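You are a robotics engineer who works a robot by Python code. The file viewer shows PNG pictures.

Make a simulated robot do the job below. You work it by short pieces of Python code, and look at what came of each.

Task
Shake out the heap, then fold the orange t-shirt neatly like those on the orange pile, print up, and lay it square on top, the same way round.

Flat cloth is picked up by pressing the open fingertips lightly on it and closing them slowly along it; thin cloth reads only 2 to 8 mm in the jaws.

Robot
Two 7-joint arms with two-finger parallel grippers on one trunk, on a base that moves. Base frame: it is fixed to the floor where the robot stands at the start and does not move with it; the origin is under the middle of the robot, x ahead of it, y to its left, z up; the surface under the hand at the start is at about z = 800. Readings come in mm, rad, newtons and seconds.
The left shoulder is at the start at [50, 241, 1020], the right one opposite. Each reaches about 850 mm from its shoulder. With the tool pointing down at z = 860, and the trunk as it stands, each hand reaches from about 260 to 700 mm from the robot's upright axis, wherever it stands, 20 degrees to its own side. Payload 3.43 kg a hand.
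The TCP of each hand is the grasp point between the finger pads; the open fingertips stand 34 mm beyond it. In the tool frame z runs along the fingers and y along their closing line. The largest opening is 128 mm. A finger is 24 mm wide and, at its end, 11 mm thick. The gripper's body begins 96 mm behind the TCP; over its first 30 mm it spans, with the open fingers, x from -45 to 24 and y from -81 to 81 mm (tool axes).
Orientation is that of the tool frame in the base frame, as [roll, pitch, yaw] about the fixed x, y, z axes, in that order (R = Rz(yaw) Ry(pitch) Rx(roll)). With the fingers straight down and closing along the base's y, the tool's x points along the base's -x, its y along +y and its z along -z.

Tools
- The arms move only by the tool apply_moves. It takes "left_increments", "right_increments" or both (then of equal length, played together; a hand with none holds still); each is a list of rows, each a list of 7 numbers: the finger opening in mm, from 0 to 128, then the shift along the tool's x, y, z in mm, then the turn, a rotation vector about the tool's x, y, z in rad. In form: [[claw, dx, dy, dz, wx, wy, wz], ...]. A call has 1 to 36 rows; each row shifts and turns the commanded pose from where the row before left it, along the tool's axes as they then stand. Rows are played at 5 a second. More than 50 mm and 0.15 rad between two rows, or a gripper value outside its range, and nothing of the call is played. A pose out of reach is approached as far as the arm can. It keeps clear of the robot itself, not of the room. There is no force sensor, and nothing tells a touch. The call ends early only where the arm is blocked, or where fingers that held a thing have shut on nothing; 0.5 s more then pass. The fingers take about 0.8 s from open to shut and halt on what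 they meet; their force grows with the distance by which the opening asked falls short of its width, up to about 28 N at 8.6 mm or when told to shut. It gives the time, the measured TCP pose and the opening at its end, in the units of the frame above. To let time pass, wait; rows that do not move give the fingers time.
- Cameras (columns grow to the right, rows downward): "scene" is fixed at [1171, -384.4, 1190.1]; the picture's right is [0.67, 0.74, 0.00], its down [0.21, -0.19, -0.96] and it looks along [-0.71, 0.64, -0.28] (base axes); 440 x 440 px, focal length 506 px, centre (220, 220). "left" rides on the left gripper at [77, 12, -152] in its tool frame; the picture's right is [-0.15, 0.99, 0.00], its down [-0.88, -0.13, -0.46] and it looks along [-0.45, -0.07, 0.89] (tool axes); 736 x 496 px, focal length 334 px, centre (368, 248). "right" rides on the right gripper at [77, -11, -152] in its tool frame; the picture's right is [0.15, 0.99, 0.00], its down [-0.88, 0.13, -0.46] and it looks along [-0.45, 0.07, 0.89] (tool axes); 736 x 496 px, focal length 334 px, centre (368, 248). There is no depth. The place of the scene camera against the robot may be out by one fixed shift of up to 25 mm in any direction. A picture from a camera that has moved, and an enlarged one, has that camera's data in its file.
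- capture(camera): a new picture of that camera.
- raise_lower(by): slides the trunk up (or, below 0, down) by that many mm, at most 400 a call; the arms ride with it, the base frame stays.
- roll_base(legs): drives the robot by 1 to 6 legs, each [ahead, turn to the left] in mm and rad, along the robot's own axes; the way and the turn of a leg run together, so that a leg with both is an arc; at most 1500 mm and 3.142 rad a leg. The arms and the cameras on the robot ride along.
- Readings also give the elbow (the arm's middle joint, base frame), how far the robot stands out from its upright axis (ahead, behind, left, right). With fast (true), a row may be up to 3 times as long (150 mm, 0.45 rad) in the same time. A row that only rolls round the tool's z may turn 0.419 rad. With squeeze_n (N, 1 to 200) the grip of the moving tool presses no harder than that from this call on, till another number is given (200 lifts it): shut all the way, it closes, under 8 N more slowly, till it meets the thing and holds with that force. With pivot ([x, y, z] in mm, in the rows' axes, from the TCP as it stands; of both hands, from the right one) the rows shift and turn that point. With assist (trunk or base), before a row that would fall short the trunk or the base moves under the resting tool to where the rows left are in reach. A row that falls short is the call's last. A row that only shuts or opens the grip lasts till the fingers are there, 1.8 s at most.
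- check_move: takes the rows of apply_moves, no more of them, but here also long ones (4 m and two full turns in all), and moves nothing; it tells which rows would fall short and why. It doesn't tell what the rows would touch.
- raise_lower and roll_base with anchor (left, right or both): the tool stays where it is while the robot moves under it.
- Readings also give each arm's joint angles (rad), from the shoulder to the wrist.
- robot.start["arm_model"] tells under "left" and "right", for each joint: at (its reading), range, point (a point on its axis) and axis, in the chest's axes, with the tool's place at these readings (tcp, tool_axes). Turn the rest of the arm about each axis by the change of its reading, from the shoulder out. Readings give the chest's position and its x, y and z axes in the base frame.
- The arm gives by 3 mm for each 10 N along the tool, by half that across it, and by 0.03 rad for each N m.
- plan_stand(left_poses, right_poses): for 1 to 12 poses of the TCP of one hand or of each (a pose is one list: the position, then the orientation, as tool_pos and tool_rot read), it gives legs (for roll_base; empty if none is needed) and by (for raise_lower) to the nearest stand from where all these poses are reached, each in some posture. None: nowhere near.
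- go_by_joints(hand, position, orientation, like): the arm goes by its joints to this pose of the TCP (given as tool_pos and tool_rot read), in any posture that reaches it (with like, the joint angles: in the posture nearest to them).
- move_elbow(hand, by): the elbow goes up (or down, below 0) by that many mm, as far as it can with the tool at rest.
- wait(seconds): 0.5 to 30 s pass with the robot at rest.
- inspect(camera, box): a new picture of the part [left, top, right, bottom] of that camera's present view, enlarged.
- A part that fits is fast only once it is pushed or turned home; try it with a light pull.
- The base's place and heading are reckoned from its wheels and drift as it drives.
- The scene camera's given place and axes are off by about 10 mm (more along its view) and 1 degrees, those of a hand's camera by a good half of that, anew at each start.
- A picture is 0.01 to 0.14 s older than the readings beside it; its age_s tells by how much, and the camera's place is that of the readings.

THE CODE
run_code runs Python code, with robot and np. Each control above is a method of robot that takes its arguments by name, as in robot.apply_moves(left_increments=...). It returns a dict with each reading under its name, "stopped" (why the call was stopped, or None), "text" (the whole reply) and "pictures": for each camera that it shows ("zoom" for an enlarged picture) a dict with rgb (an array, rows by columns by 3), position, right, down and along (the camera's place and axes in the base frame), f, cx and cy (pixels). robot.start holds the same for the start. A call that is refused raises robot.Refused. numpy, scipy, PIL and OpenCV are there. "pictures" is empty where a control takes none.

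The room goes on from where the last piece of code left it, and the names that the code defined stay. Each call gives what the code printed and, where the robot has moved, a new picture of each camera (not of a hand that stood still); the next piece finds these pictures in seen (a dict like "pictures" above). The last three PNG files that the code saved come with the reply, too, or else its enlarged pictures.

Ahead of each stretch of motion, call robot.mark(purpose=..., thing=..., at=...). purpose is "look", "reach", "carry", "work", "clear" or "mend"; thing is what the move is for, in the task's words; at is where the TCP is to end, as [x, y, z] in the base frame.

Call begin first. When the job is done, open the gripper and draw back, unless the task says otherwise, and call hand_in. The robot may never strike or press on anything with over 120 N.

Request:
begin()

```text
The code runs in /workdir/runs/start0.
time_s: 0.0
left_tool_pos: [381.5, 220.2, 1117.0]
left_tool_rot: [3.141, 0.002, -3.142]
left_finger_gap: 128.0
left_joint angles: [-0.511, 2.485, 1.164, 1.518, 2.367, -1.908, 0.827]
left_elbow: [182.0, 416.0, 1240.0]
right_tool_pos: [495.1, -112.3, 1076.8]
right_tool_rot: [3.14, 0.002, 3.142]
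right_finger_gap: 128.0
right_joint angles: [2.443, 0.192, -2.169, 1.051, -0.67, 1.733, -2.477]
right_elbow: [256.0, -284.0, 1248.0]
trunk travel left (down, up): [-191.0, 210.0]
robot x, y, heading: [3.2, -0.1, 0.002]
stands out: [540.0, 280.0, 490.0, 360.0]
chest position: [-0.0, -0.0, 1020.0]
chest axes: [[1.0, 0.0, 0.0], [0.0, 1.0, 0.0], [0.0, 0.0, 1.0]]
at 0 s; pictures: scene, right, left
```

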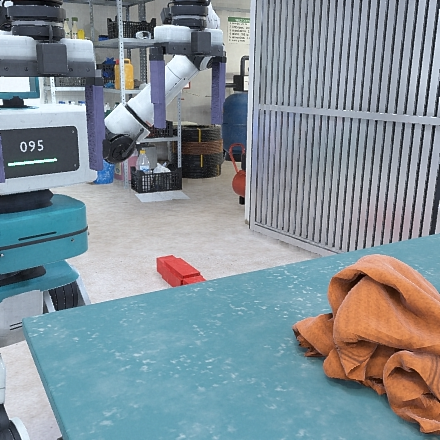

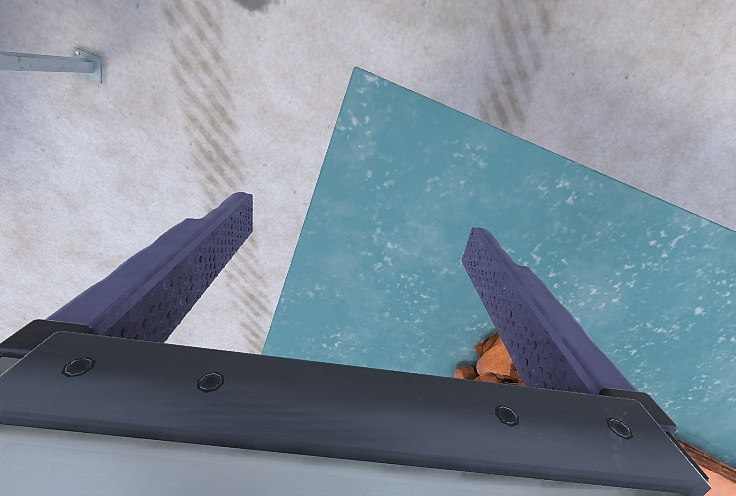

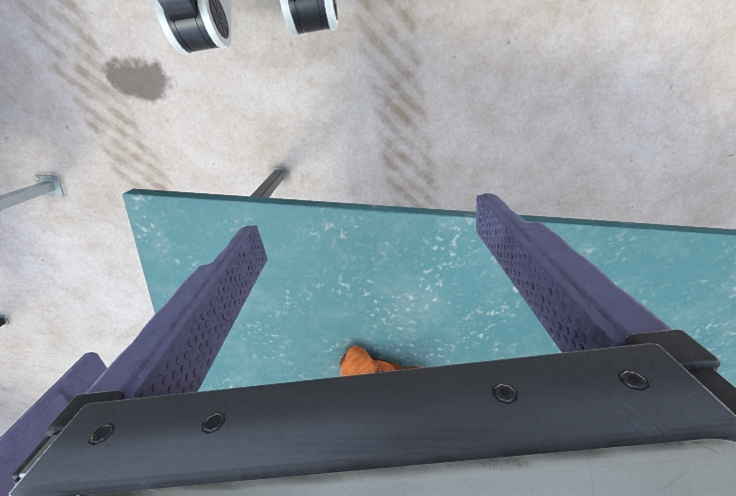

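```python
import json
s=robot.start
for k,v in s.items():
    if k=='pictures':
        for c,p in v.items():
            print(c,{kk:(vv if kk!='rgb' else vv.shape) for kk,vv in p.items()})
    else: print(k,v)
print([m for m in dir(robot) if not m.startswith('_')])
from PIL import Image
for c,p in s['pictures'].items():
    im=Image.fromarray(p['rgb']); im.resize((im.width*2,im.height*2),Image.LANCZOS).save(f's_{c}.png')
```

```text
stopped None
text time_s: 0.0
left_tool_pos: [381.5, 220.2, 1117.0]
left_tool_rot: [3.141, 0.002, -3.142]
left_finger_gap: 128.0
left_joint angles: [-0.511, 2.485, 1.164, 1.518, 2.367, -1.908, 0.827]
left_elbow: [182.0, 416.0, 1240.0]
right_tool_pos: [495.1, -112.3, 1076.8]
right_tool_rot: [3.14, 0.002, 3.142]
right_finger_gap: 128.0
right_joint angles: [2.443, 0.192, -2.169, 1.051, -0.67, 1.733, -2.477]
right_elbow: [256.0, -284.0, 1248.0]
trunk travel left (down, up): [-191.0, 210.0]
robot x, y, heading: [3.2, -0.1, 0.002]
stands out: [540.0, 280.0, 490.0, 360.0]
chest position: [-0.0, -0.0, 1020.0]
chest axes: [[1.0, 0.0, 0.0], [0.0, 1.0, 0.0], [0.0, 0.0, 1.0]]
time_s 0.0
left_tool_pos [381.5, 220.2, 1117.0]
left_tool_rot [3.141, 0.002, -3.142]
left_finger_gap 128.0
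left_joint angles [-0.511, 2.485, 1.164, 1.518, 2.367, -1.908, 0.827]
left_elbow [182.0, 416.0, 1240.0]
right_tool_pos [495.1, -112.3, 1076.8]
right_tool_rot [3.14, 0.002, 3.142]
right_finger_gap 128.0
right_joint angles [2.443, 0.192, -2.169, 1.051, -0.67, 1.733, -2.477]
right_elbow [256.0, -284.0, 1248.0]
trunk travel left (down, up) [-191.0, 210.0]
robot x, y, heading [3.2, -0.1, 0.002]
stands out [540.0, 280.0, 490.0, 360.0]
chest position [-0.0, -0.0, 1020.0]
chest axes [[1.0, 0.0, 0.0], [0.0, 1.0, 0.0], [0.0, 0.0, 1.0]]
scene {'position': array([1171. , -384.4, 1190.1]), 'right': array([0.6721, 0.7404, 0.    ]), 'down': array([ 0.2096, -0.1903, -0.9591]), 'along': array([-0.7102,  0.6446, -0.2831]), 'f': 506.2, 'cx': 220.0, 'cy': 220.0, 'age_s': 0.031, 'rgb': (440, 440, 3)}
right {'position': array([ 417.4, -123.6, 1229. ]), 'right': array([-1.457e-01,  9.894e-01,  1.000e-04]), 'down': array([0.8797, 0.1295, 0.4576]), 'along': array([ 0.4526,  0.0668, -0.8892]), 'f': 334.3, 'cx': 368.0, 'cy': 248.0, 'age_s': 0.024, 'rgb': (496, 736, 3)}
left {'position': array([ 303. ,  231.5, 1269.4]), 'right': array([ 1.467e-01,  9.891e-01, -8.000e-04]), 'down': array([ 0.8797, -0.1302,  0.4575]), 'along': array([ 0.4523, -0.0678, -0.8892]), 'f': 334.3, 'cx': 368.0, 'cy': 248.0, 'age_s': 0.051, 'rgb': (496, 736, 3)}
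arm_model {'left': {'at': [-0.51103, 2.48517, 1.16361, 1.51826, 2.36684, -1.90695, 0.82764], 'range': [[-1.15192, 2.96706], [-0.40143, 2.56563], [-2.56563, 2.56563], [0.03491, 2.51327], [-2.86234, 2.86234], [-2.00713, 2.00713], [-3.00197, 3.00197]], 'point': [[50.0, 176.7, 0.0], [50.0, 241.1, 0.0], [86.0, 297.9, 64.3], [182.5, 415.8, 220.1], [250.9, 362.1, 265.4], [381.3, 220.4, 332.9], [381.3, 220.4, 277.9]], 'axis': [[0.0, -1.0, 0.0], [0.8722, 0.0, -0.4891], [-0.3875, -0.6103, -0.691], [0.6828, 0.3137, -0.6599], [-0.6389, 0.6944, -0.331], [-0.7358, -0.6772, -0.0002], [-0.001, 0.0007, 1.0]], 'slides': [False, False, False, False, False, False, False], 'tcp': [381.5, 220.3, 96.9], 'tool_axes': [[-1.0, -0.0007, -0.001], [-0.0007, 1.0, -0.0007], [0.001, -0.0007, -1.0]]}, 'right': {'at': [2.44311, 0.19146, -2.16927, 1.05069, -0.67108, 1.73346, -2.47645], 'range': [[-1.15192, 2.96706], [-0.40143, 2.56563], [-2.56563, 2.56563], [0.03491, 2.51327], [-2.86234, 2.86234], [-2.00713, 2.00713], [-3.00197, 3.00197]], 'point': [[50.0, -176.8, 0.0], [50.0, -241.2, 0.0], [108.7, -258.9, 69.9], [256.4, -283.9, 228.2], [336.5, -236.8, 259.4], [494.8, -112.5, 292.8], [494.9, -112.5, 237.8]], 'axis': [[0.0, -1.0, 0.0], [0.7658, 0.0, -0.6431], [0.6314, -0.1904, 0.7518], [-0.5637, 0.5531, 0.6134], [0.7759, 0.6092, 0.1637], [-0.6175, 0.7865, 0.0001], [0.0013, 0.0011, -1.0]], 'slides': [False, False, False, False, False, False, False], 'tcp': [495.1, -112.3, 56.8], 'tool_axes': [[-1.0, -0.0004, -0.0013], [-0.0004, 1.0, 0.0011], [0.0013, 0.0011, -1.0]]}}
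['Refused', 'start']
at 0 s; pictures: s_scene.png, s_right.png, s_left.png
```

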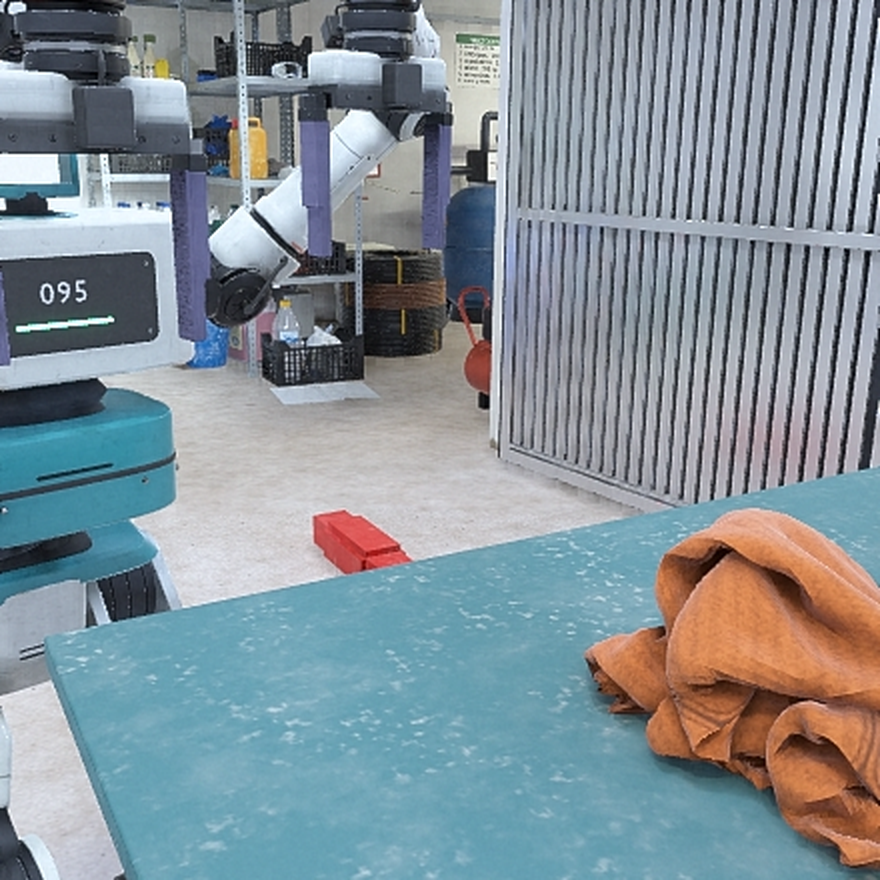

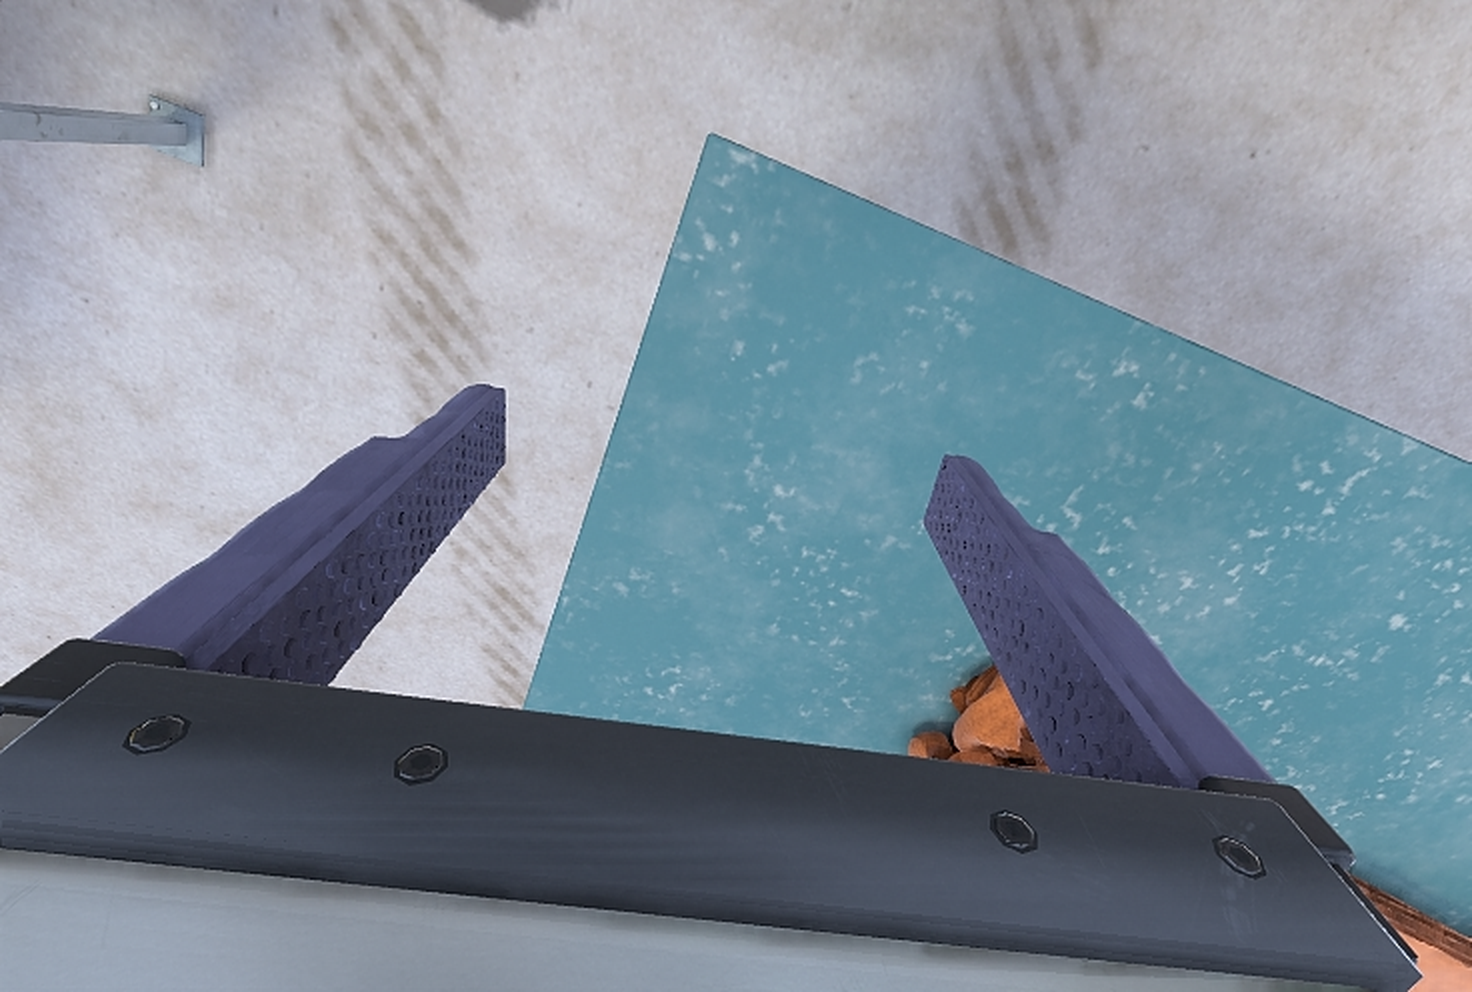

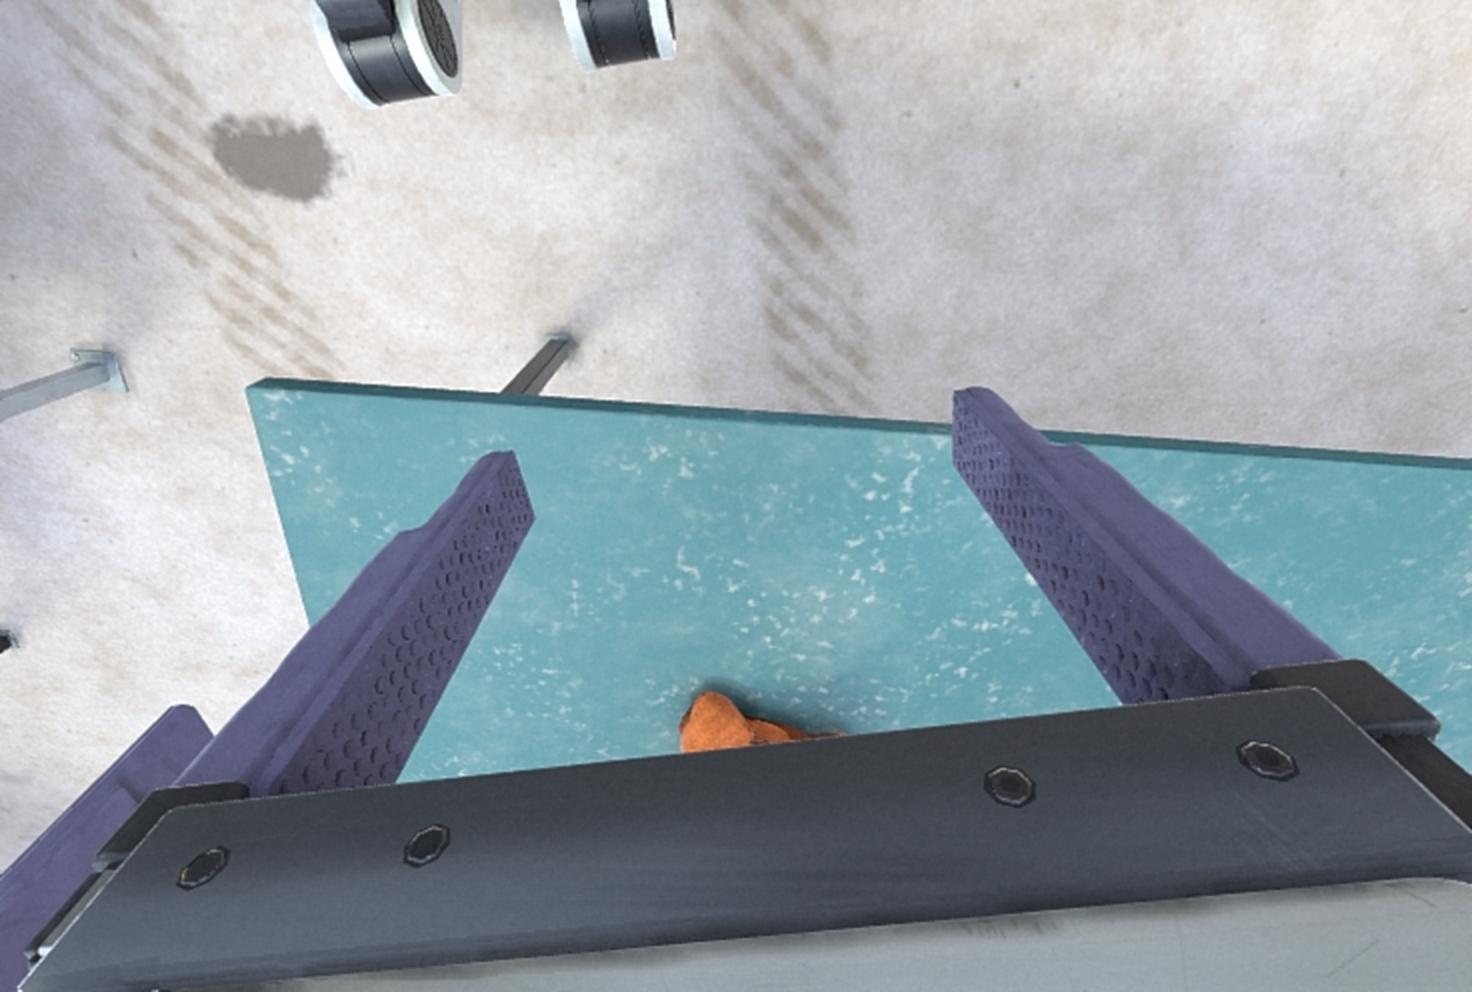

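```python
import numpy as np, cv2
from PIL import Image, ImageDraw
from scipy.spatial.transform import Rotation as Rot
np.set_printoptions(precision=1,suppress=True)
def ray(p,u,v):
    d=np.array(p['along'])+(u-p['cx'])/p['f']*np.array(p['right'])+(v-p['cy'])/p['f']*np.array(p['down'])
    return np.array(p['position'],float),d/np.linalg.norm(d)
def bp(p,u,v,z=800):
    o,d=ray(p,u,v); return o+d*(z-o[2])/d[2]
def proj(p,X):
    d=np.array(X,float)-np.array(p['position']); a=d@np.array(p['along'])
    return np.stack([p['cx']+p['f']*(d@np.array(p['right']))/a, p['cy']+p['f']*(d@np.array(p['down']))/a],-1)
def tri(*obs):
    A=np.zeros((3,3));b=np.zeros(3);rs=[]
    for p,u,v in obs:
        o,d=ray(p,u,v);M=np.eye(3)-np.outer(d,d);A+=M;b+=M@o;rs.append((o,M))
    X=np.linalg.solve(A,b); return X,[round(float(np.linalg.norm(M@(X-o))),1) for o,M in rs]
P0=robot.start['pictures']
print('corner',tri((P0['right'],355.5,67),(P0['left'],123.5,194),(P0['scene'],23,319)))
print('corner',tri((P0['right'],355.5,67),(P0['left'],123.5,194)))
for c,pts in dict(right=[(355.5,67),(735,231),(262,354),(700,455),(480,350)],left=[(123.5,194),(735,234),(153,309),(355,350)],scene=[(23,319),(439,235),(63,439),(293,328),(325,375),(420,432)]).items():
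    for u,v in pts: print(c,u,v,bp(P0[c],u,v))
```

```text
corner (array([ 407.3, -133.1,  807.6]), [6.4, 8.3, 10.2])
corner (array([ 405.9, -140.1,  803.2]), [4.9, 4.9])
right 355.5 67 [ 410.5 -138.8  800. ]
right 735 231 [534.  415.4 800. ]
right 262 354 [ 865.8 -242.3  800. ]
right 700 455 [1021.2  676.4  800. ]
right 480 350 [802.1 127.  800. ]
left 123.5 194 [ 402.  -144.1  800. ]
left 735 234 [600.6 759.9 800. ]
left 153 309 [ 605.2 -192.7  800. ]
left 355 350 [750.7 140.1 800. ]
scene 23 319 [ 399.6 -119.8  800. ]
scene 439 235 [653.6 816.9 800. ]
scene 63 439 [ 708.3 -198.5  800. ]
scene 293 328 [716.3 184.1 800. ]
scene 325 375 [828.4 116.  800. ]
scene 420 432 [967.7 104.1 800. ]
at 0 s; pictures: none, as the robot has not moved
```

```python
from scipy.spatial.transform import Slerp
Rd=np.diag([-1.,1,-1])
def Rz(a): return Rot.from_euler('z',a,degrees=True).as_matrix()
def Ry(a): return Rot.from_euler('y',a,degrees=True).as_matrix()
def Rx(a): return Rot.from_euler('x',a,degrees=True).as_matrix()
def ori(yaw=0,tilt=0,roll=0,spin=0): return Rz(yaw)@Ry(-tilt)@Rx(roll)@Rz(spin)@Rd
ST={'r':robot.start}
GRIP={'left':128.,'right':128.}
def upd(r):
    if 'left_tool_pos' in r: ST['r']=r
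    return r
def pose(h):
    r=ST['r']; return np.array(r[h+'_tool_pos'],float),Rot.from_euler('xyz',r[h+'_tool_rot']).as_matrix()
def path(h,wps,step=45,rstep=0.13,ns=None):
    # wps: list of (pos,R or None,grip or None); returns list of (p,R,g) per row and the row counts
    p,R=pose(h); g=GRIP[h]; out=[];cnt=[]
    for i,w in enumerate(wps):
        p1=p if w[0] is None else np.array(w[0],float); R1=R if w[1] is None else w[1]; g1=g if w[2] is None else w[2]
        rv=Rot.from_matrix(R.T@R1).as_rotvec()
        n=max(1,int(np.ceil(max(np.linalg.norm(p1-p)/step,np.linalg.norm(rv)/rstep)-1e-9)))
        if len(w)>3: n=max(n,w[3])
        if ns is not None: n=ns[i]
        for k in range(1,n+1):
            t=k/n; out.append((p+(p1-p)*t,R@Rot.from_rotvec(rv*t).as_matrix(),g+(g1-g)*t))
        cnt.append(n); p,R,g=p1,R1,g1
    return out,cnt
def torows(h,seq,start=None):
    p,R=pose(h) if start is None else start; rows=[]
    for p1,R1,g in seq:
        rows.append([float(np.clip(g,0,128))]+[float(x) for x in R.T@(p1-p)]+[float(x) for x in Rot.from_matrix(R.T@R1).as_rotvec()]); p,R=p1,R1
    return rows
def build(L=None,R=None,**k):
    W={h:w for h,w in (('left',L),('right',R)) if w is not None}
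    cs=[path(h,w,**k)[1] for h,w in W.items()]
    ns=[max(c) for c in zip(*cs)]
    return {h:path(h,w,ns=ns)[0] for h,w in W.items()}
def show(r):
    print('t',r.get('time_s'),'stopped',r.get('stopped'))
    for h in ('left','right'):
        if h+'_tool_pos' in r: print(' ',h,r[h+'_tool_pos'],r[h+'_tool_rot'],'gap',r[h+'_finger_gap'],'q',r.get(h+'_joint angles'),'elb',r.get(h+'_elbow'))
    print('  base',r.get('robot x, y, heading'),'trunk',r.get('trunk travel left (down, up)'))
def check(L=None,R=None,**k):
    S=build(L,R,**k)
    a={h+'_increments':torows(h,s) for h,s in S.items()}
    if len(list(a.values())[0])>36: print('too many rows',len(list(a.values())[0])); return
    r=robot.check_move(**a); print(r['text']); return r
def play(S,quiet=False,**kw):
    a={h+'_increments':torows(h,s) for h,s in S.items()}
    n=len(list(a.values())[0])
    for i in range(0,n,36):
        r=upd(robot.apply_moves(**{k:v[i:i+36] for k,v in a.items()},**kw))
        if r['stopped']: break
    for h,s in S.items(): GRIP[h]=s[-1][2]
    if not quiet: show(r)
    if r['stopped']: print(r['text'])
    return r
def move(L=None,R=None,step=45,rstep=0.13,quiet=False,**kw):
    return play(build(L,R,step=step,rstep=rstep),quiet=quiet,**kw)
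print(bp(P0['scene'],180,275,40),bp(P0['left'],200,45,40),bp(P0['left'],310,28,40),bp(P0['left'],280,172,0),bp(P0['left'],55,185,0),bp(P0['right'],95,66,0))
check(L=[((480,300,1330),ori(10,22),None)])
```

```text
[-1028.   1294.6    40. ] [ 139.  -280.4   40. ] [145.9  72.7  40. ] [ 576.2 -150.2    0. ] [  497.3 -1031.      0. ] [ 517.4 -999.9    0. ]
left hand would fall short: row 3, 4, 5, 6 (row 3: joint 2, 6 at its end (1 is at the shoulder); short by 43.0 mm and 0.07 rad; the last pose is in reach with the trunk moved by 100.0 mm; with assist the robot looks for a place from which the rows are in reach)
at 0 s; pictures: scene
```

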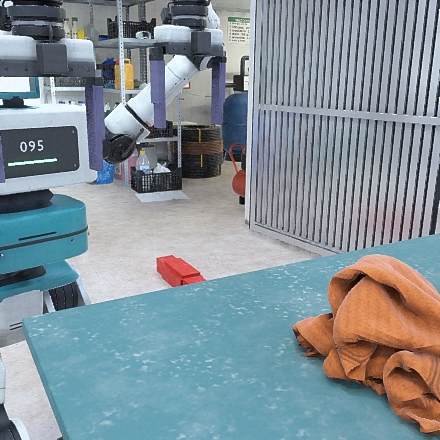

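```python
AM=robot.start['arm_model']
def fk(h,q,allp=False):
    m=AM[h]; R=np.eye(3); t=np.zeros(3); pts=[];axs=[]
    for i in range(7):
        a=np.array(m['axis'][i]); a=a/np.linalg.norm(a); c=np.array(m['point'][i])
        pts.append(R@c+t); axs.append(R@a)
        Ri=Rot.from_rotvec(a*(q[i]-m['at'][i])).as_matrix()
        t=R@(c-Ri@c)+t; R=R@Ri
    p=R@np.array(m['tcp'])+t; Rt=R@np.array(m['tool_axes']).T
    return (p,Rt,np.array(pts),np.array(axs)) if allp else (p,Rt)
for tl,p in [(30,(520,260,1250)),(35,(520,260,1300)),(40,(540,260,1300)),(30,(500,240,1200))]:
    print(tl,p); check(L=[(p,ori(10,tl),None)])
```

```text
30 (520, 260, 1250)
left hand would fall short: row 4, 5 (row 4: joint 2, 6 at its end (1 is at the shoulder); short by 41.0 mm and 0.105 rad; another posture of the arm reaches the last pose; with assist the robot looks for a place from which the rows are in reach)
35 (520, 260, 1300)
left hand would fall short: row 3, 4, 5, 6 (row 3: joint 2, 6 at its end (1 is at the shoulder); short by 11.0 mm and 0.017 rad; another posture of the arm reaches the last pose; with assist the robot looks for a place from which the rows are in reach)
40 (540, 260, 1300)
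left hand would fall short: row 3, 4, 5, 6 (row 3: joint 2, 6 at its end (1 is at the shoulder); short by 9.0 mm and 0.017 rad; another posture of the arm reaches the last pose; with assist the robot looks for a place from which the rows are in reach)
30 (500, 240, 1200)
every row is in reach
at 0 s; pictures: scene
```

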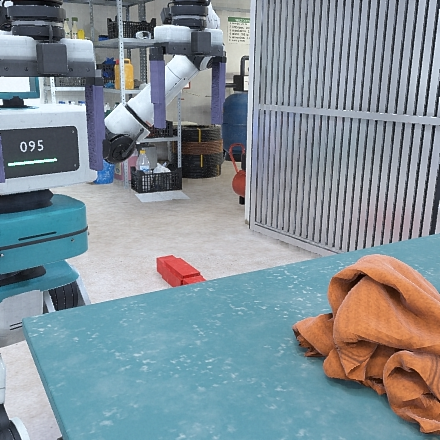

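```python
robot.mark(purpose='look',thing='the heap and the orange pile',at=[500,240,1200])
r=move(L=[((500,240,1200),ori(10,30),None)])
```

```text
t 1.5 stopped None
  left [500.1, 240.4, 1200.0] [-3.14, 0.517, -2.965] gap 128.0 q [-0.569, 2.562, 1.319, 1.297, 1.888, -1.761, 0.833] elb [200.0, 395.0, 1246.0]
  right [495.0, -112.2, 1076.9] [3.142, 0.002, 3.142] gap 128.0 q [2.443, 0.192, -2.169, 1.054, -0.672, 1.731, -2.475] elb [256.0, -284.0, 1249.0]
  base [3.2, -0.1, 0.002] trunk [-191.0, 210.0]
at 2 s; pictures: scene, left
```

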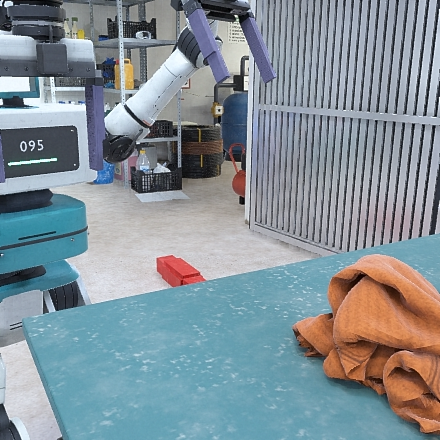

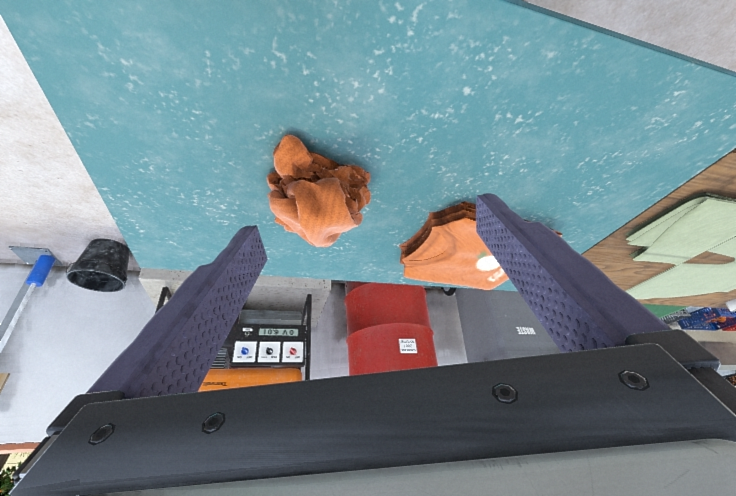

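```python
PL1=seen['left']
TH=np.radians(-12.3); C0=np.array([406,-141.])
EX=np.array([np.cos(TH),np.sin(TH)]); EY=np.array([-np.sin(TH),np.cos(TH)])
def T2B(a,b,z=800): return np.array([*(C0+a*EX+b*EY),z])
def B2T(p): d=np.array(p[:2])-C0; return np.array([d@EX,d@EY,p[2] if len(p)>2 else 800])
def ortho(p,a0=-100,a1=1000,b0=-100,b1=1600,z=800,s=0.8,grid=100,name=None,ret=False):
    # picture: up = +a (away from robot), left = +b
    H=int((a1-a0)*s);W=int((b1-b0)*s)
    A=a1-(np.arange(H)+.5)/s;B=b1-(np.arange(W)+.5)/s
    AA,BB=np.meshgrid(A,B,indexing='ij')
    X=np.stack([C0[0]+AA*EX[0]+BB*EY[0],C0[1]+AA*EX[1]+BB*EY[1],np.full_like(AA,z)],-1)
    uv=proj(p,X); dep=(X-np.array(p['position']))@np.array(p['along']); uv[dep<1]=-100
    im=cv2.remap(np.ascontiguousarray(p['rgb']),(uv[...,0]-.5).astype('f4'),(uv[...,1]-.5).astype('f4'),cv2.INTER_CUBIC)
    if ret: return im
    I=Image.fromarray(im);d=ImageDraw.Draw(I,'RGBA')
    if grid:
        for a in range(int(np.ceil(a0/grid))*grid,int(a1)+1,grid):
            y=(a1-a)*s;d.line([(0,y),(W,y)],fill=(255,255,255,70));d.text((2,y),f'a{a}',fill=(255,255,0,255))
        for b in range(int(np.ceil(b0/grid))*grid,int(b1)+1,grid):
            x=(b1-b)*s;d.line([(x,0),(x,H)],fill=(255,255,255,70));d.text((x+2,2),f'b{b}',fill=(255,255,0,255))
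    if name: I.save(name)
    return I
def zoom(cam,box,name=None,flip=False):
    r=robot.inspect(camera=cam,box=[int(b) for b in box]); p=r['pictures']['zoom']
    if name:
        im=Image.fromarray(p['rgb']); (im.rotate(180) if flip else im).save(name)
    return p
ortho(PL1,-100,1100,-100,1900,s=0.7,name='o1.png')
z1=zoom('left',[390,180,570,300],'z1.png',True)
z2=zoom('left',[240,120,420,260],'z2.png',True)
print(z1['rgb'].shape,z1['f'],z1['cx'],z1['cy'])
```

```text
(496, 736, 3) 1366.9 -90.0 280.7
at 2 s; pictures: o1.png, z1.png, z2.png
```

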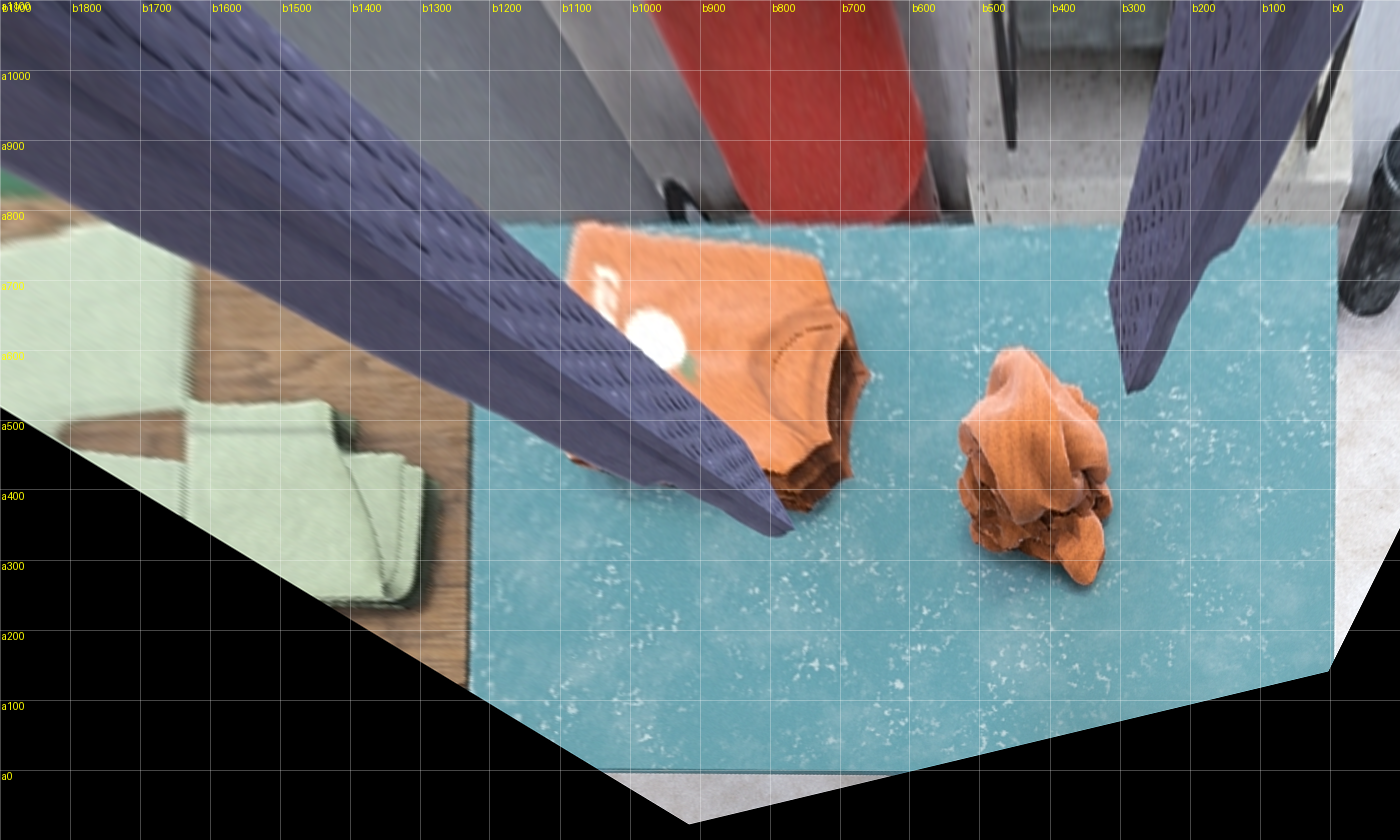

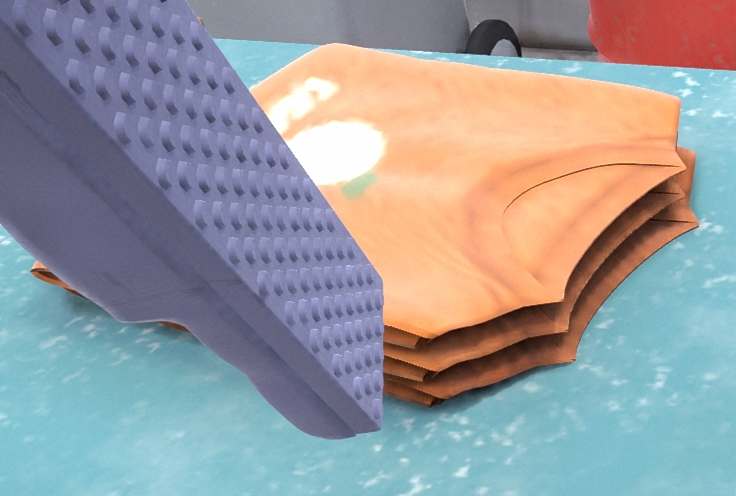

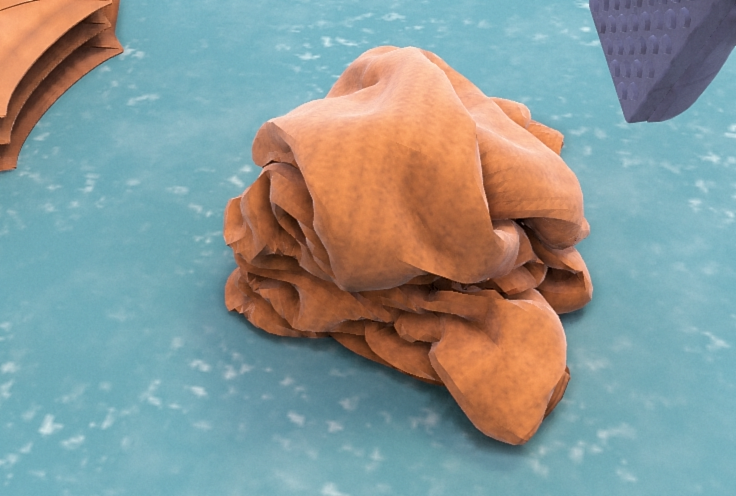

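```python
zs1=zoom('scene',[285,245,440,400],'z1.png')
zs2=zoom('scene',[350,340,440,430],'z2.png')
zs3=zoom('scene',[0,90,200,440],'z3.png')
print(zs1['rgb'].shape)
```

```text
(440, 440, 3)
at 2 s; pictures: z1.png, z2.png, z3.png
```

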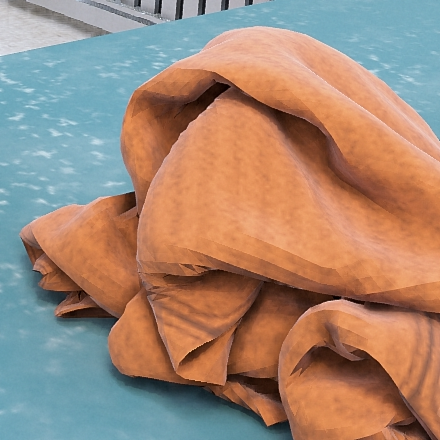

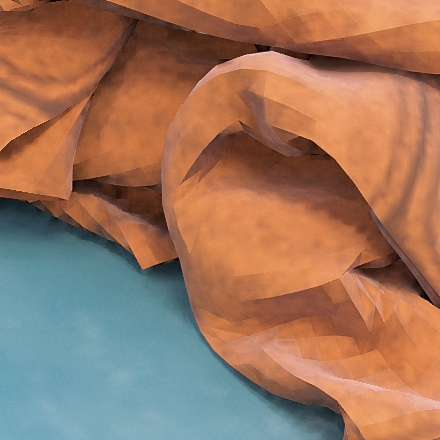

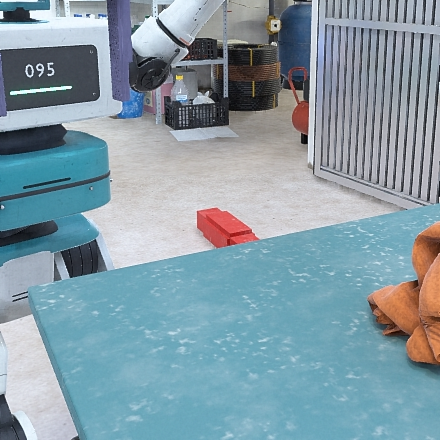

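```python
S=P0['scene']
def atY(p,u,v,y):
    o,d=ray(p,u,v); return o+d*(y-o[1])/d[1]
def atX(p,u,v,x):
    o,d=ray(p,u,v); return o+d*(x-o[0])/d[0]
for nm,(u,v) in dict(teal_corner=(88,230),teal_top=(80,205),lower_teal=(78,272),wheel=(65,295),chest_corner=(97,175),disp=(77,130),wheel2=(15,432),disp_mid=(32,146)).items():
    print(nm,[atY(S,u,v,y) for y in (0,100,200,300)])
zoom('scene',[0,180,130,310],'z1.png'); zoom('scene',[0,310,130,440],'z2.png')
Image.fromarray(P0['left']['rgb'][:100,120:380]).resize((1040,400),Image.LANCZOS).save('z3.png')
for b in (350,400):
  for a in (200,400):
    p=T2B(a,b+200,860);q=T2B(a,b-200,860)
    print(a,b,robot.plan_stand(left_poses=[[*map(float,p),3.1416,0,3.1416+TH]],right_poses=[[*map(float,q),3.1416,0,3.1416+TH]])['text'])
```

```text
teal_corner [array([414.4,   0. , 930.8]), array([217.6, 100. , 863.3]), array([ 20.8, 200. , 795.9]), array([-176.1,  300. ,  728.4])]
teal_top [array([392.4,   0. , 970.3]), array([189.8, 100. , 913.2]), array([-12.7, 200. , 856. ]), array([-215.3,  300. ,  798.8])]
lower_teal [array([363.1,   0. , 838.6]), array([152.9, 100. , 747.2]), array([-57.3, 200. , 655.7]), array([-267.5,  300. ,  564.3])]
wheel [array([298.1,   0. , 770.7]), array([ 71. , 100. , 661.6]), array([-156.1,  200. ,  552.4]), array([-383.2,  300. ,  443.3])]
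chest_corner [array([ 458.9,    0. , 1032.2]), array([273.7, 100. , 991.1]), array([ 88.4, 200. , 950. ]), array([-96.8, 300. , 909. ])]
disp [array([ 403.2,    0. , 1097.9]), array([ 203.5,  100. , 1073.9]), array([   3.7,  200. , 1049.9]), array([-196. ,  300. , 1025.9])]
wheel2 [array([-126.4,    0. ,  197. ]), array([-463.9,  100. ,  -61.4]), array([-801.4,  200. , -319.7]), array([-1139. ,   300. ,  -578.1])]
disp_mid [array([ 213. ,    0. , 1051.9]), array([ -36.2,  100. , 1015.9]), array([-285.4,  200. ,  980. ]), array([-534.6,  300. ,  944. ])]
200 350 legs: [[225.0, 0.0]]
by: 0.0
400 350 legs: [[0.0, 0.785], [530.3, 0.0], [0.0, -1.047]]
by: 100.0
200 400 legs: [[225.0, 0.0]]
by: 0.0
400 400 legs: [[0.0, 0.785], [530.3, 0.0], [0.0, -1.047]]
by: 100.0
at 2 s; pictures: scene, z1.png, z2.png, z3.png
```

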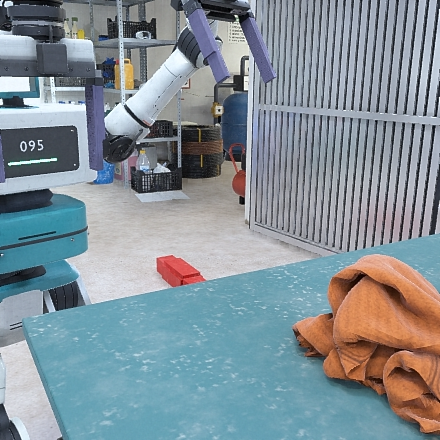

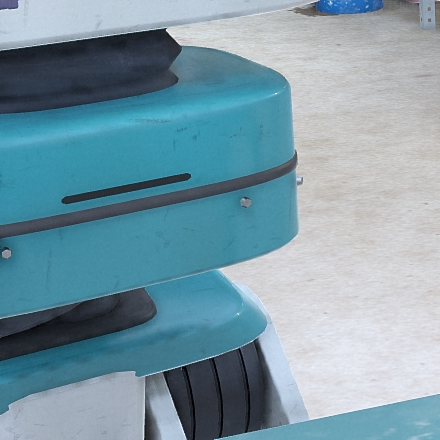

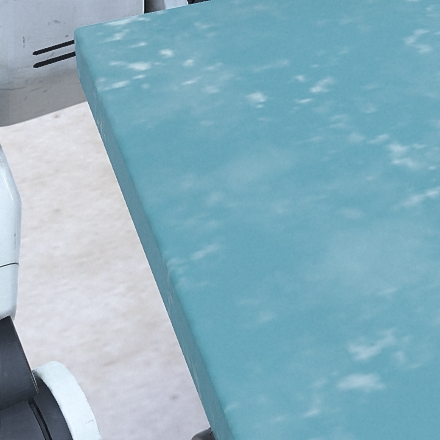

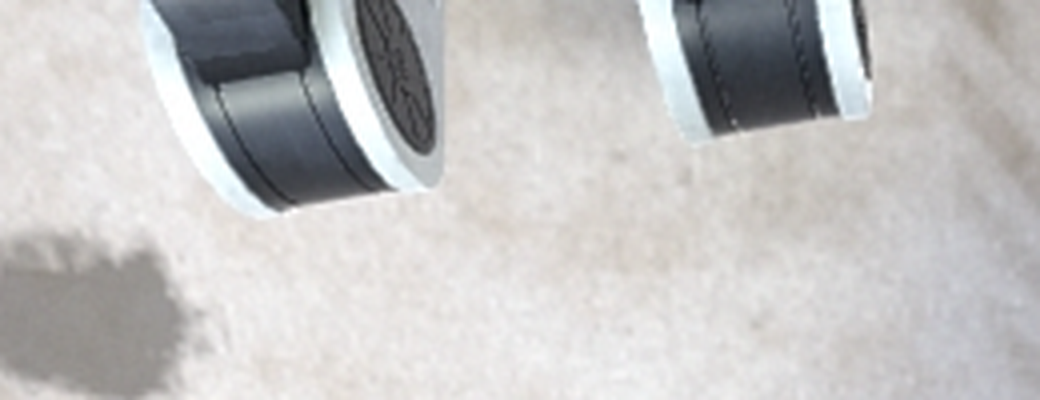

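```python
from scipy.optimize import least_squares
def _rot(a,t):
    K=np.array([[0,-a[2],a[1]],[a[2],0,-a[0]],[-a[1],a[0],0]]); return np.eye(3)+np.sin(t)*K+(1-np.cos(t))*K@K
for h in AM:
    AM[h]['A']=np.array([np.array(a)/np.linalg.norm(a) for a in AM[h]['axis']]); AM[h]['C']=np.array(AM[h]['point']); AM[h]['lim']=np.array(AM[h]['range'])
def fk(h,q,allp=False):
    m=AM[h]; R=np.eye(3); t=np.zeros(3); pts=[];axs=[]
    for i in range(7):
        a=m['A'][i]; c=m['C'][i]; pts.append(R@c+t); axs.append(R@a)
        Ri=_rot(a,q[i]-m['at'][i]); t=R@(c-Ri@c)+t; R=R@Ri
    p=R@np.array(m['tcp'])+t; Rt=R@np.array(m['tool_axes']).T
    return (p,Rt,np.array(pts),np.array(axs)) if allp else (p,Rt)
def ik(h,p,R,q0,it=80,center=0.15):
    lim=AM[h]['lim']; q=np.array(q0,float); mid=lim.mean(1); half=(lim[:,1]-lim[:,0])/2
    for k in range(it):
        pp,RR,pts,ax=fk(h,q,True)
        e=np.r_[(p-pp)/300,Rot.from_matrix(R@RR.T).as_rotvec()]
        J=np.vstack([np.cross(ax,pp-pts).T/300,ax.T])
        Jp=J.T@np.linalg.inv(J@J.T+1e-3*np.eye(6)); x=(q-mid)/half
        dq=Jp@e+(np.eye(7)-Jp@J)@(-center*x**5)*(k<it-15)
        dq*=min(1,0.3/max(1e-9,np.abs(dq).max())); q=np.clip(q+dq,lim[:,0],lim[:,1])
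    pp,RR=fk(h,q); return q,np.linalg.norm(p-pp),np.linalg.norm(Rot.from_matrix(R@RR.T).as_rotvec())
def sols(h,p,R,n=14,seed=0):
    rg=np.random.default_rng(seed); lim=AM[h]['lim']; out=[]
    for i in range(n):
        q0=rg.uniform(lim[:,0],lim[:,1])*0.8; q0[0]=rg.uniform(0.3,2.3); q0[1]=rg.uniform(0,1)
        q,ep,er=ik(h,np.array(p,float),R,q0)
        if ep<3 and er<0.02 and not any(np.abs(q-o).max()<0.3 for o in out): out.append(q)
    return out
np.set_printoptions(precision=2,suppress=True)
for h,sg in (('left',1),('right',-1)):
    for nm,p,R in [('table',(450,sg*250,-190),ori(0,10)),('far',(700,sg*250,-150),ori(0,40)),('high',(550,sg*250,400),ori(0,80))]:
        print(h,nm)
        for q in sols(h,p,R): print('   ',q,'elbow',fk(h,q,True)[2][3].round())
```

```text
left table
    [ 1.78  1.   -1.69  2.01 -1.59  1.49 -2.14] elbow [230. 492.  37.]
    [ 1.7   1.   -1.58  2.01  1.53 -1.54  1.  ] elbow [232. 492.  23.]
left far
    [ 1.74  0.68 -1.74  1.36 -1.92  1.01 -2.32] elbow [301. 421.  38.]
    [ 1.48  0.67 -1.32  1.36  1.02 -1.2   0.72] elbow [304. 419. -18.]
    [ 1.02  0.31 -0.38  1.36  0.39 -1.57  0.29] elbow [ 313.  327. -140.]
left high
    [ 2.5   0.63 -1.41  1.26 -1.89  1.35 -2.5 ] elbow [204. 408. 212.]
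    [ 2.33  0.59 -1.1   1.26  1.05 -1.49  0.58] elbow [238. 398. 191.]
    [ 2.08  0.38 -0.56  1.26  0.63 -1.72  0.37] elbow [296. 347. 157.]
    [ 1.98  0.06 -0.05  1.26  0.08 -1.84  0.03] elbow [327. 258. 141.]
    [-0.36  2.53  1.25  1.26  1.55 -1.12  0.68] elbow [150. 404. 245.]
    [ 2.7   0.63 -1.76  1.26 -1.68  1.18 -2.47] elbow [165. 408. 236.]
right table
    [ 1.78  1.   -1.69  2.01 -1.59  1.49 -2.14] elbow [ 230. -492.   37.]
    [ 1.7   1.   -1.58  2.01  1.53 -1.54  1.  ] elbow [ 232. -492.   23.]
right far
    [ 1.74  0.68 -1.74  1.36 -1.92  1.01 -2.32] elbow [ 301. -420.   38.]
    [ 1.48  0.67 -1.32  1.36  1.02 -1.2   0.72] elbow [ 304. -419.  -18.]
    [ 1.02  0.31 -0.38  1.36  0.39 -1.57  0.29] elbow [ 313. -328. -140.]
right high
    [ 2.5   0.63 -1.41  1.26 -1.89  1.35 -2.5 ] elbow [ 204. -408.  212.]
    [ 2.33  0.59 -1.1   1.26  1.05 -1.49  0.58] elbow [ 238. -398.  191.]
    [ 2.08  0.38 -0.56  1.26  0.63 -1.72  0.37] elbow [ 296. -348.  157.]
    [ 1.98  0.06 -0.05  1.26  0.08 -1.84  0.03] elbow [ 326. -259.  141.]
    [-0.36  2.53  1.26  1.26  1.54 -1.12  0.68] elbow [ 150. -404.  245.]
    [ 2.7   0.63 -1.75  1.26 -1.68  1.19 -2.47] elbow [ 165. -408.  236.]
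at 2 s; pictures: none, as the robot has not moved
```

```python
CAL=[(robot.start,P0['scene']),(ST['r'],seen['scene'])]
X,e=tri((P0['scene'],375,256),(PL1,318,222)); print('heap top',X,e,B2T(X))
def base():
    return np.array(ST['r']['robot x, y, heading'],float)
def baseT():
    b=base(); t=B2T(b[:2]); return np.array([t[0],t[1],np.degrees(b[2]-TH)])
def legs_to(a,b,hd):
    c=base(); t=T2B(a,b)[:2]; d=t-c[:2]; ang=np.arctan2(d[1],d[0])
    return [[0.,float(ang-c[2])],[float(np.linalg.norm(d)),0.],[0.,float(TH+np.radians(hd)-ang)]]
if X[2]<1000:
    lg=legs_to(-300,330,0); print(lg)
    robot.mark(purpose='reach',thing='the heap',at=[float(x) for x in T2B(200,570,1200)])
    r=upd(robot.roll_base(legs=lg)); show(r); print(baseT(), r['stands out'], r['chest position'])
```

```text
heap top [827.54 194.79 940.05] [15.0, 15.0] [340.33 417.89 940.05]
[[0.0, 0.936044026691172], [304.3567194858626, 0.0], [0.0, -1.1527195246864745]]
t 8.9 stopped None
  left [721.1, 369.4, 1199.7] [-3.14, 0.522, 3.096] gap 128.0 q [-0.579, 2.559, 1.342, 1.3, 1.871, -1.772, 0.84] elb [464.0, 587.0, 1243.0]
  right [638.2, 26.4, 1077.1] [3.14, 0.002, 2.918] gap 128.0 q [2.442, 0.192, -2.166, 1.047, -0.674, 1.737, -2.477] elb [367.0, -88.0, 1248.0]
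  base [180.5, 244.9, -0.226] trunk [-191.0, 210.0]
[-302.53  329.     -0.65] [540.0, 280.0, 460.0, 360.0] [180.2, 246.0, 1019.7]
at 9 s; pictures: scene, right, left
```

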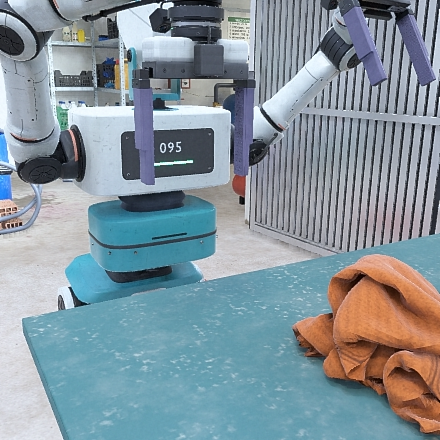

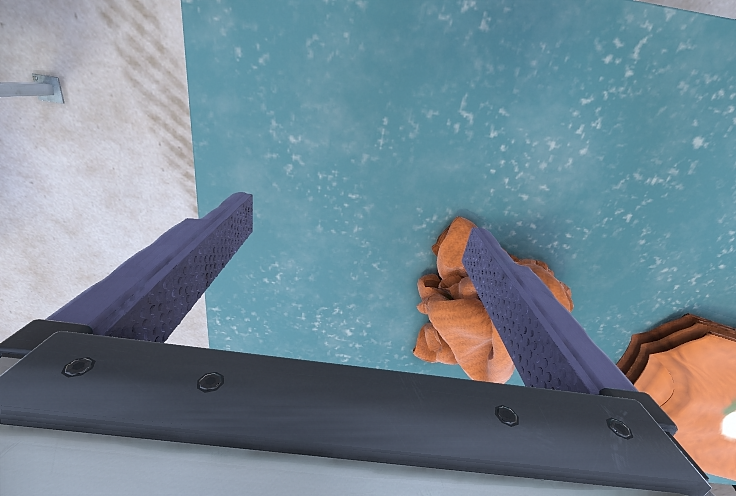

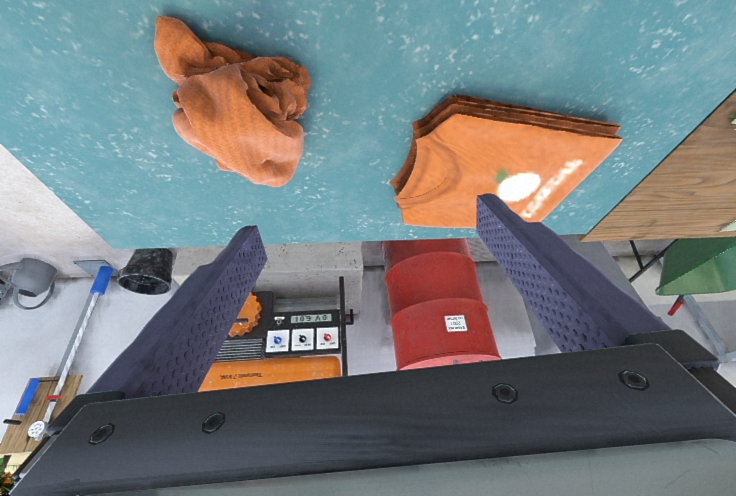

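```python
PL2=seen['left'];PR2=seen['right'];PS2=seen['scene'];CAL.append((ST['r'],PS2))
zp=zoom('left',[385,80,630,245],'z1.png')
zp2=zoom('left',[520,90,630,164],'z2.png')
zp3=zoom('right',[605,300,736,400],'z3.png')
```

```text
at 9 s; pictures: z1.png, z2.png, z3.png
```

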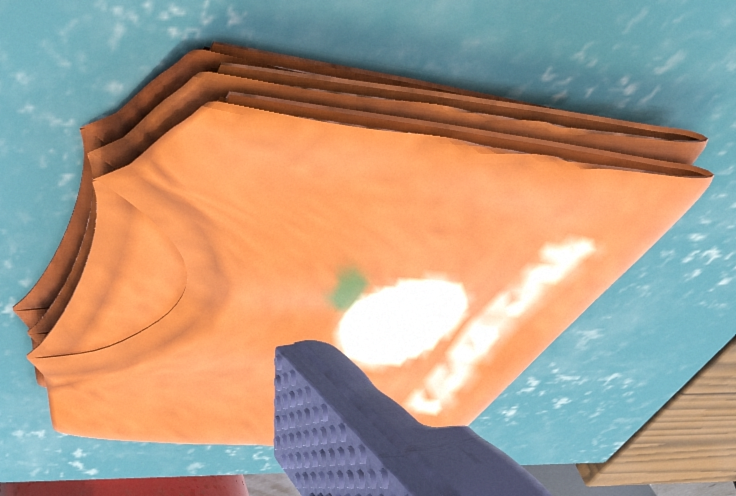

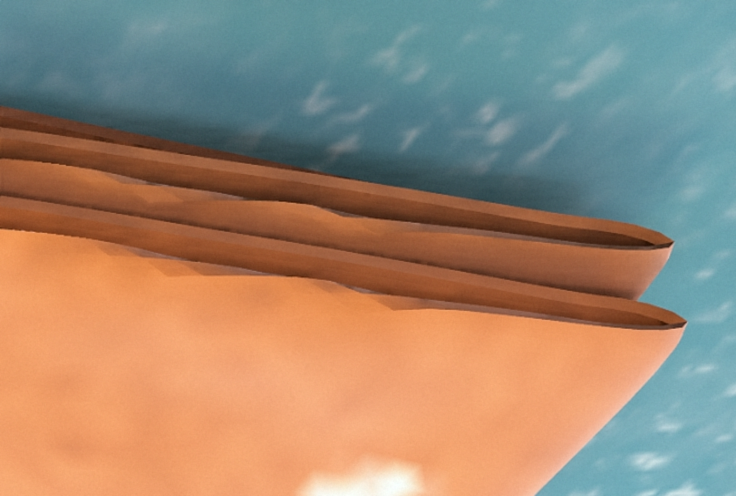

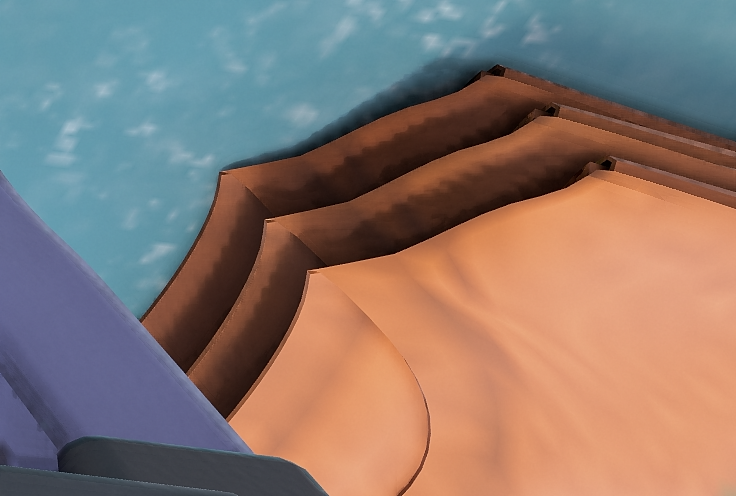

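```python
zh=zoom('left',[110,10,370,190],'z1.png',True)
zh2=zoom('right',[385,205,600,390],'z2.png',True)
zb=zoom('scene',[50,90,260,310],'z3.png')
```

```text
at 9 s; pictures: z1.png, z2.png, z3.png
```

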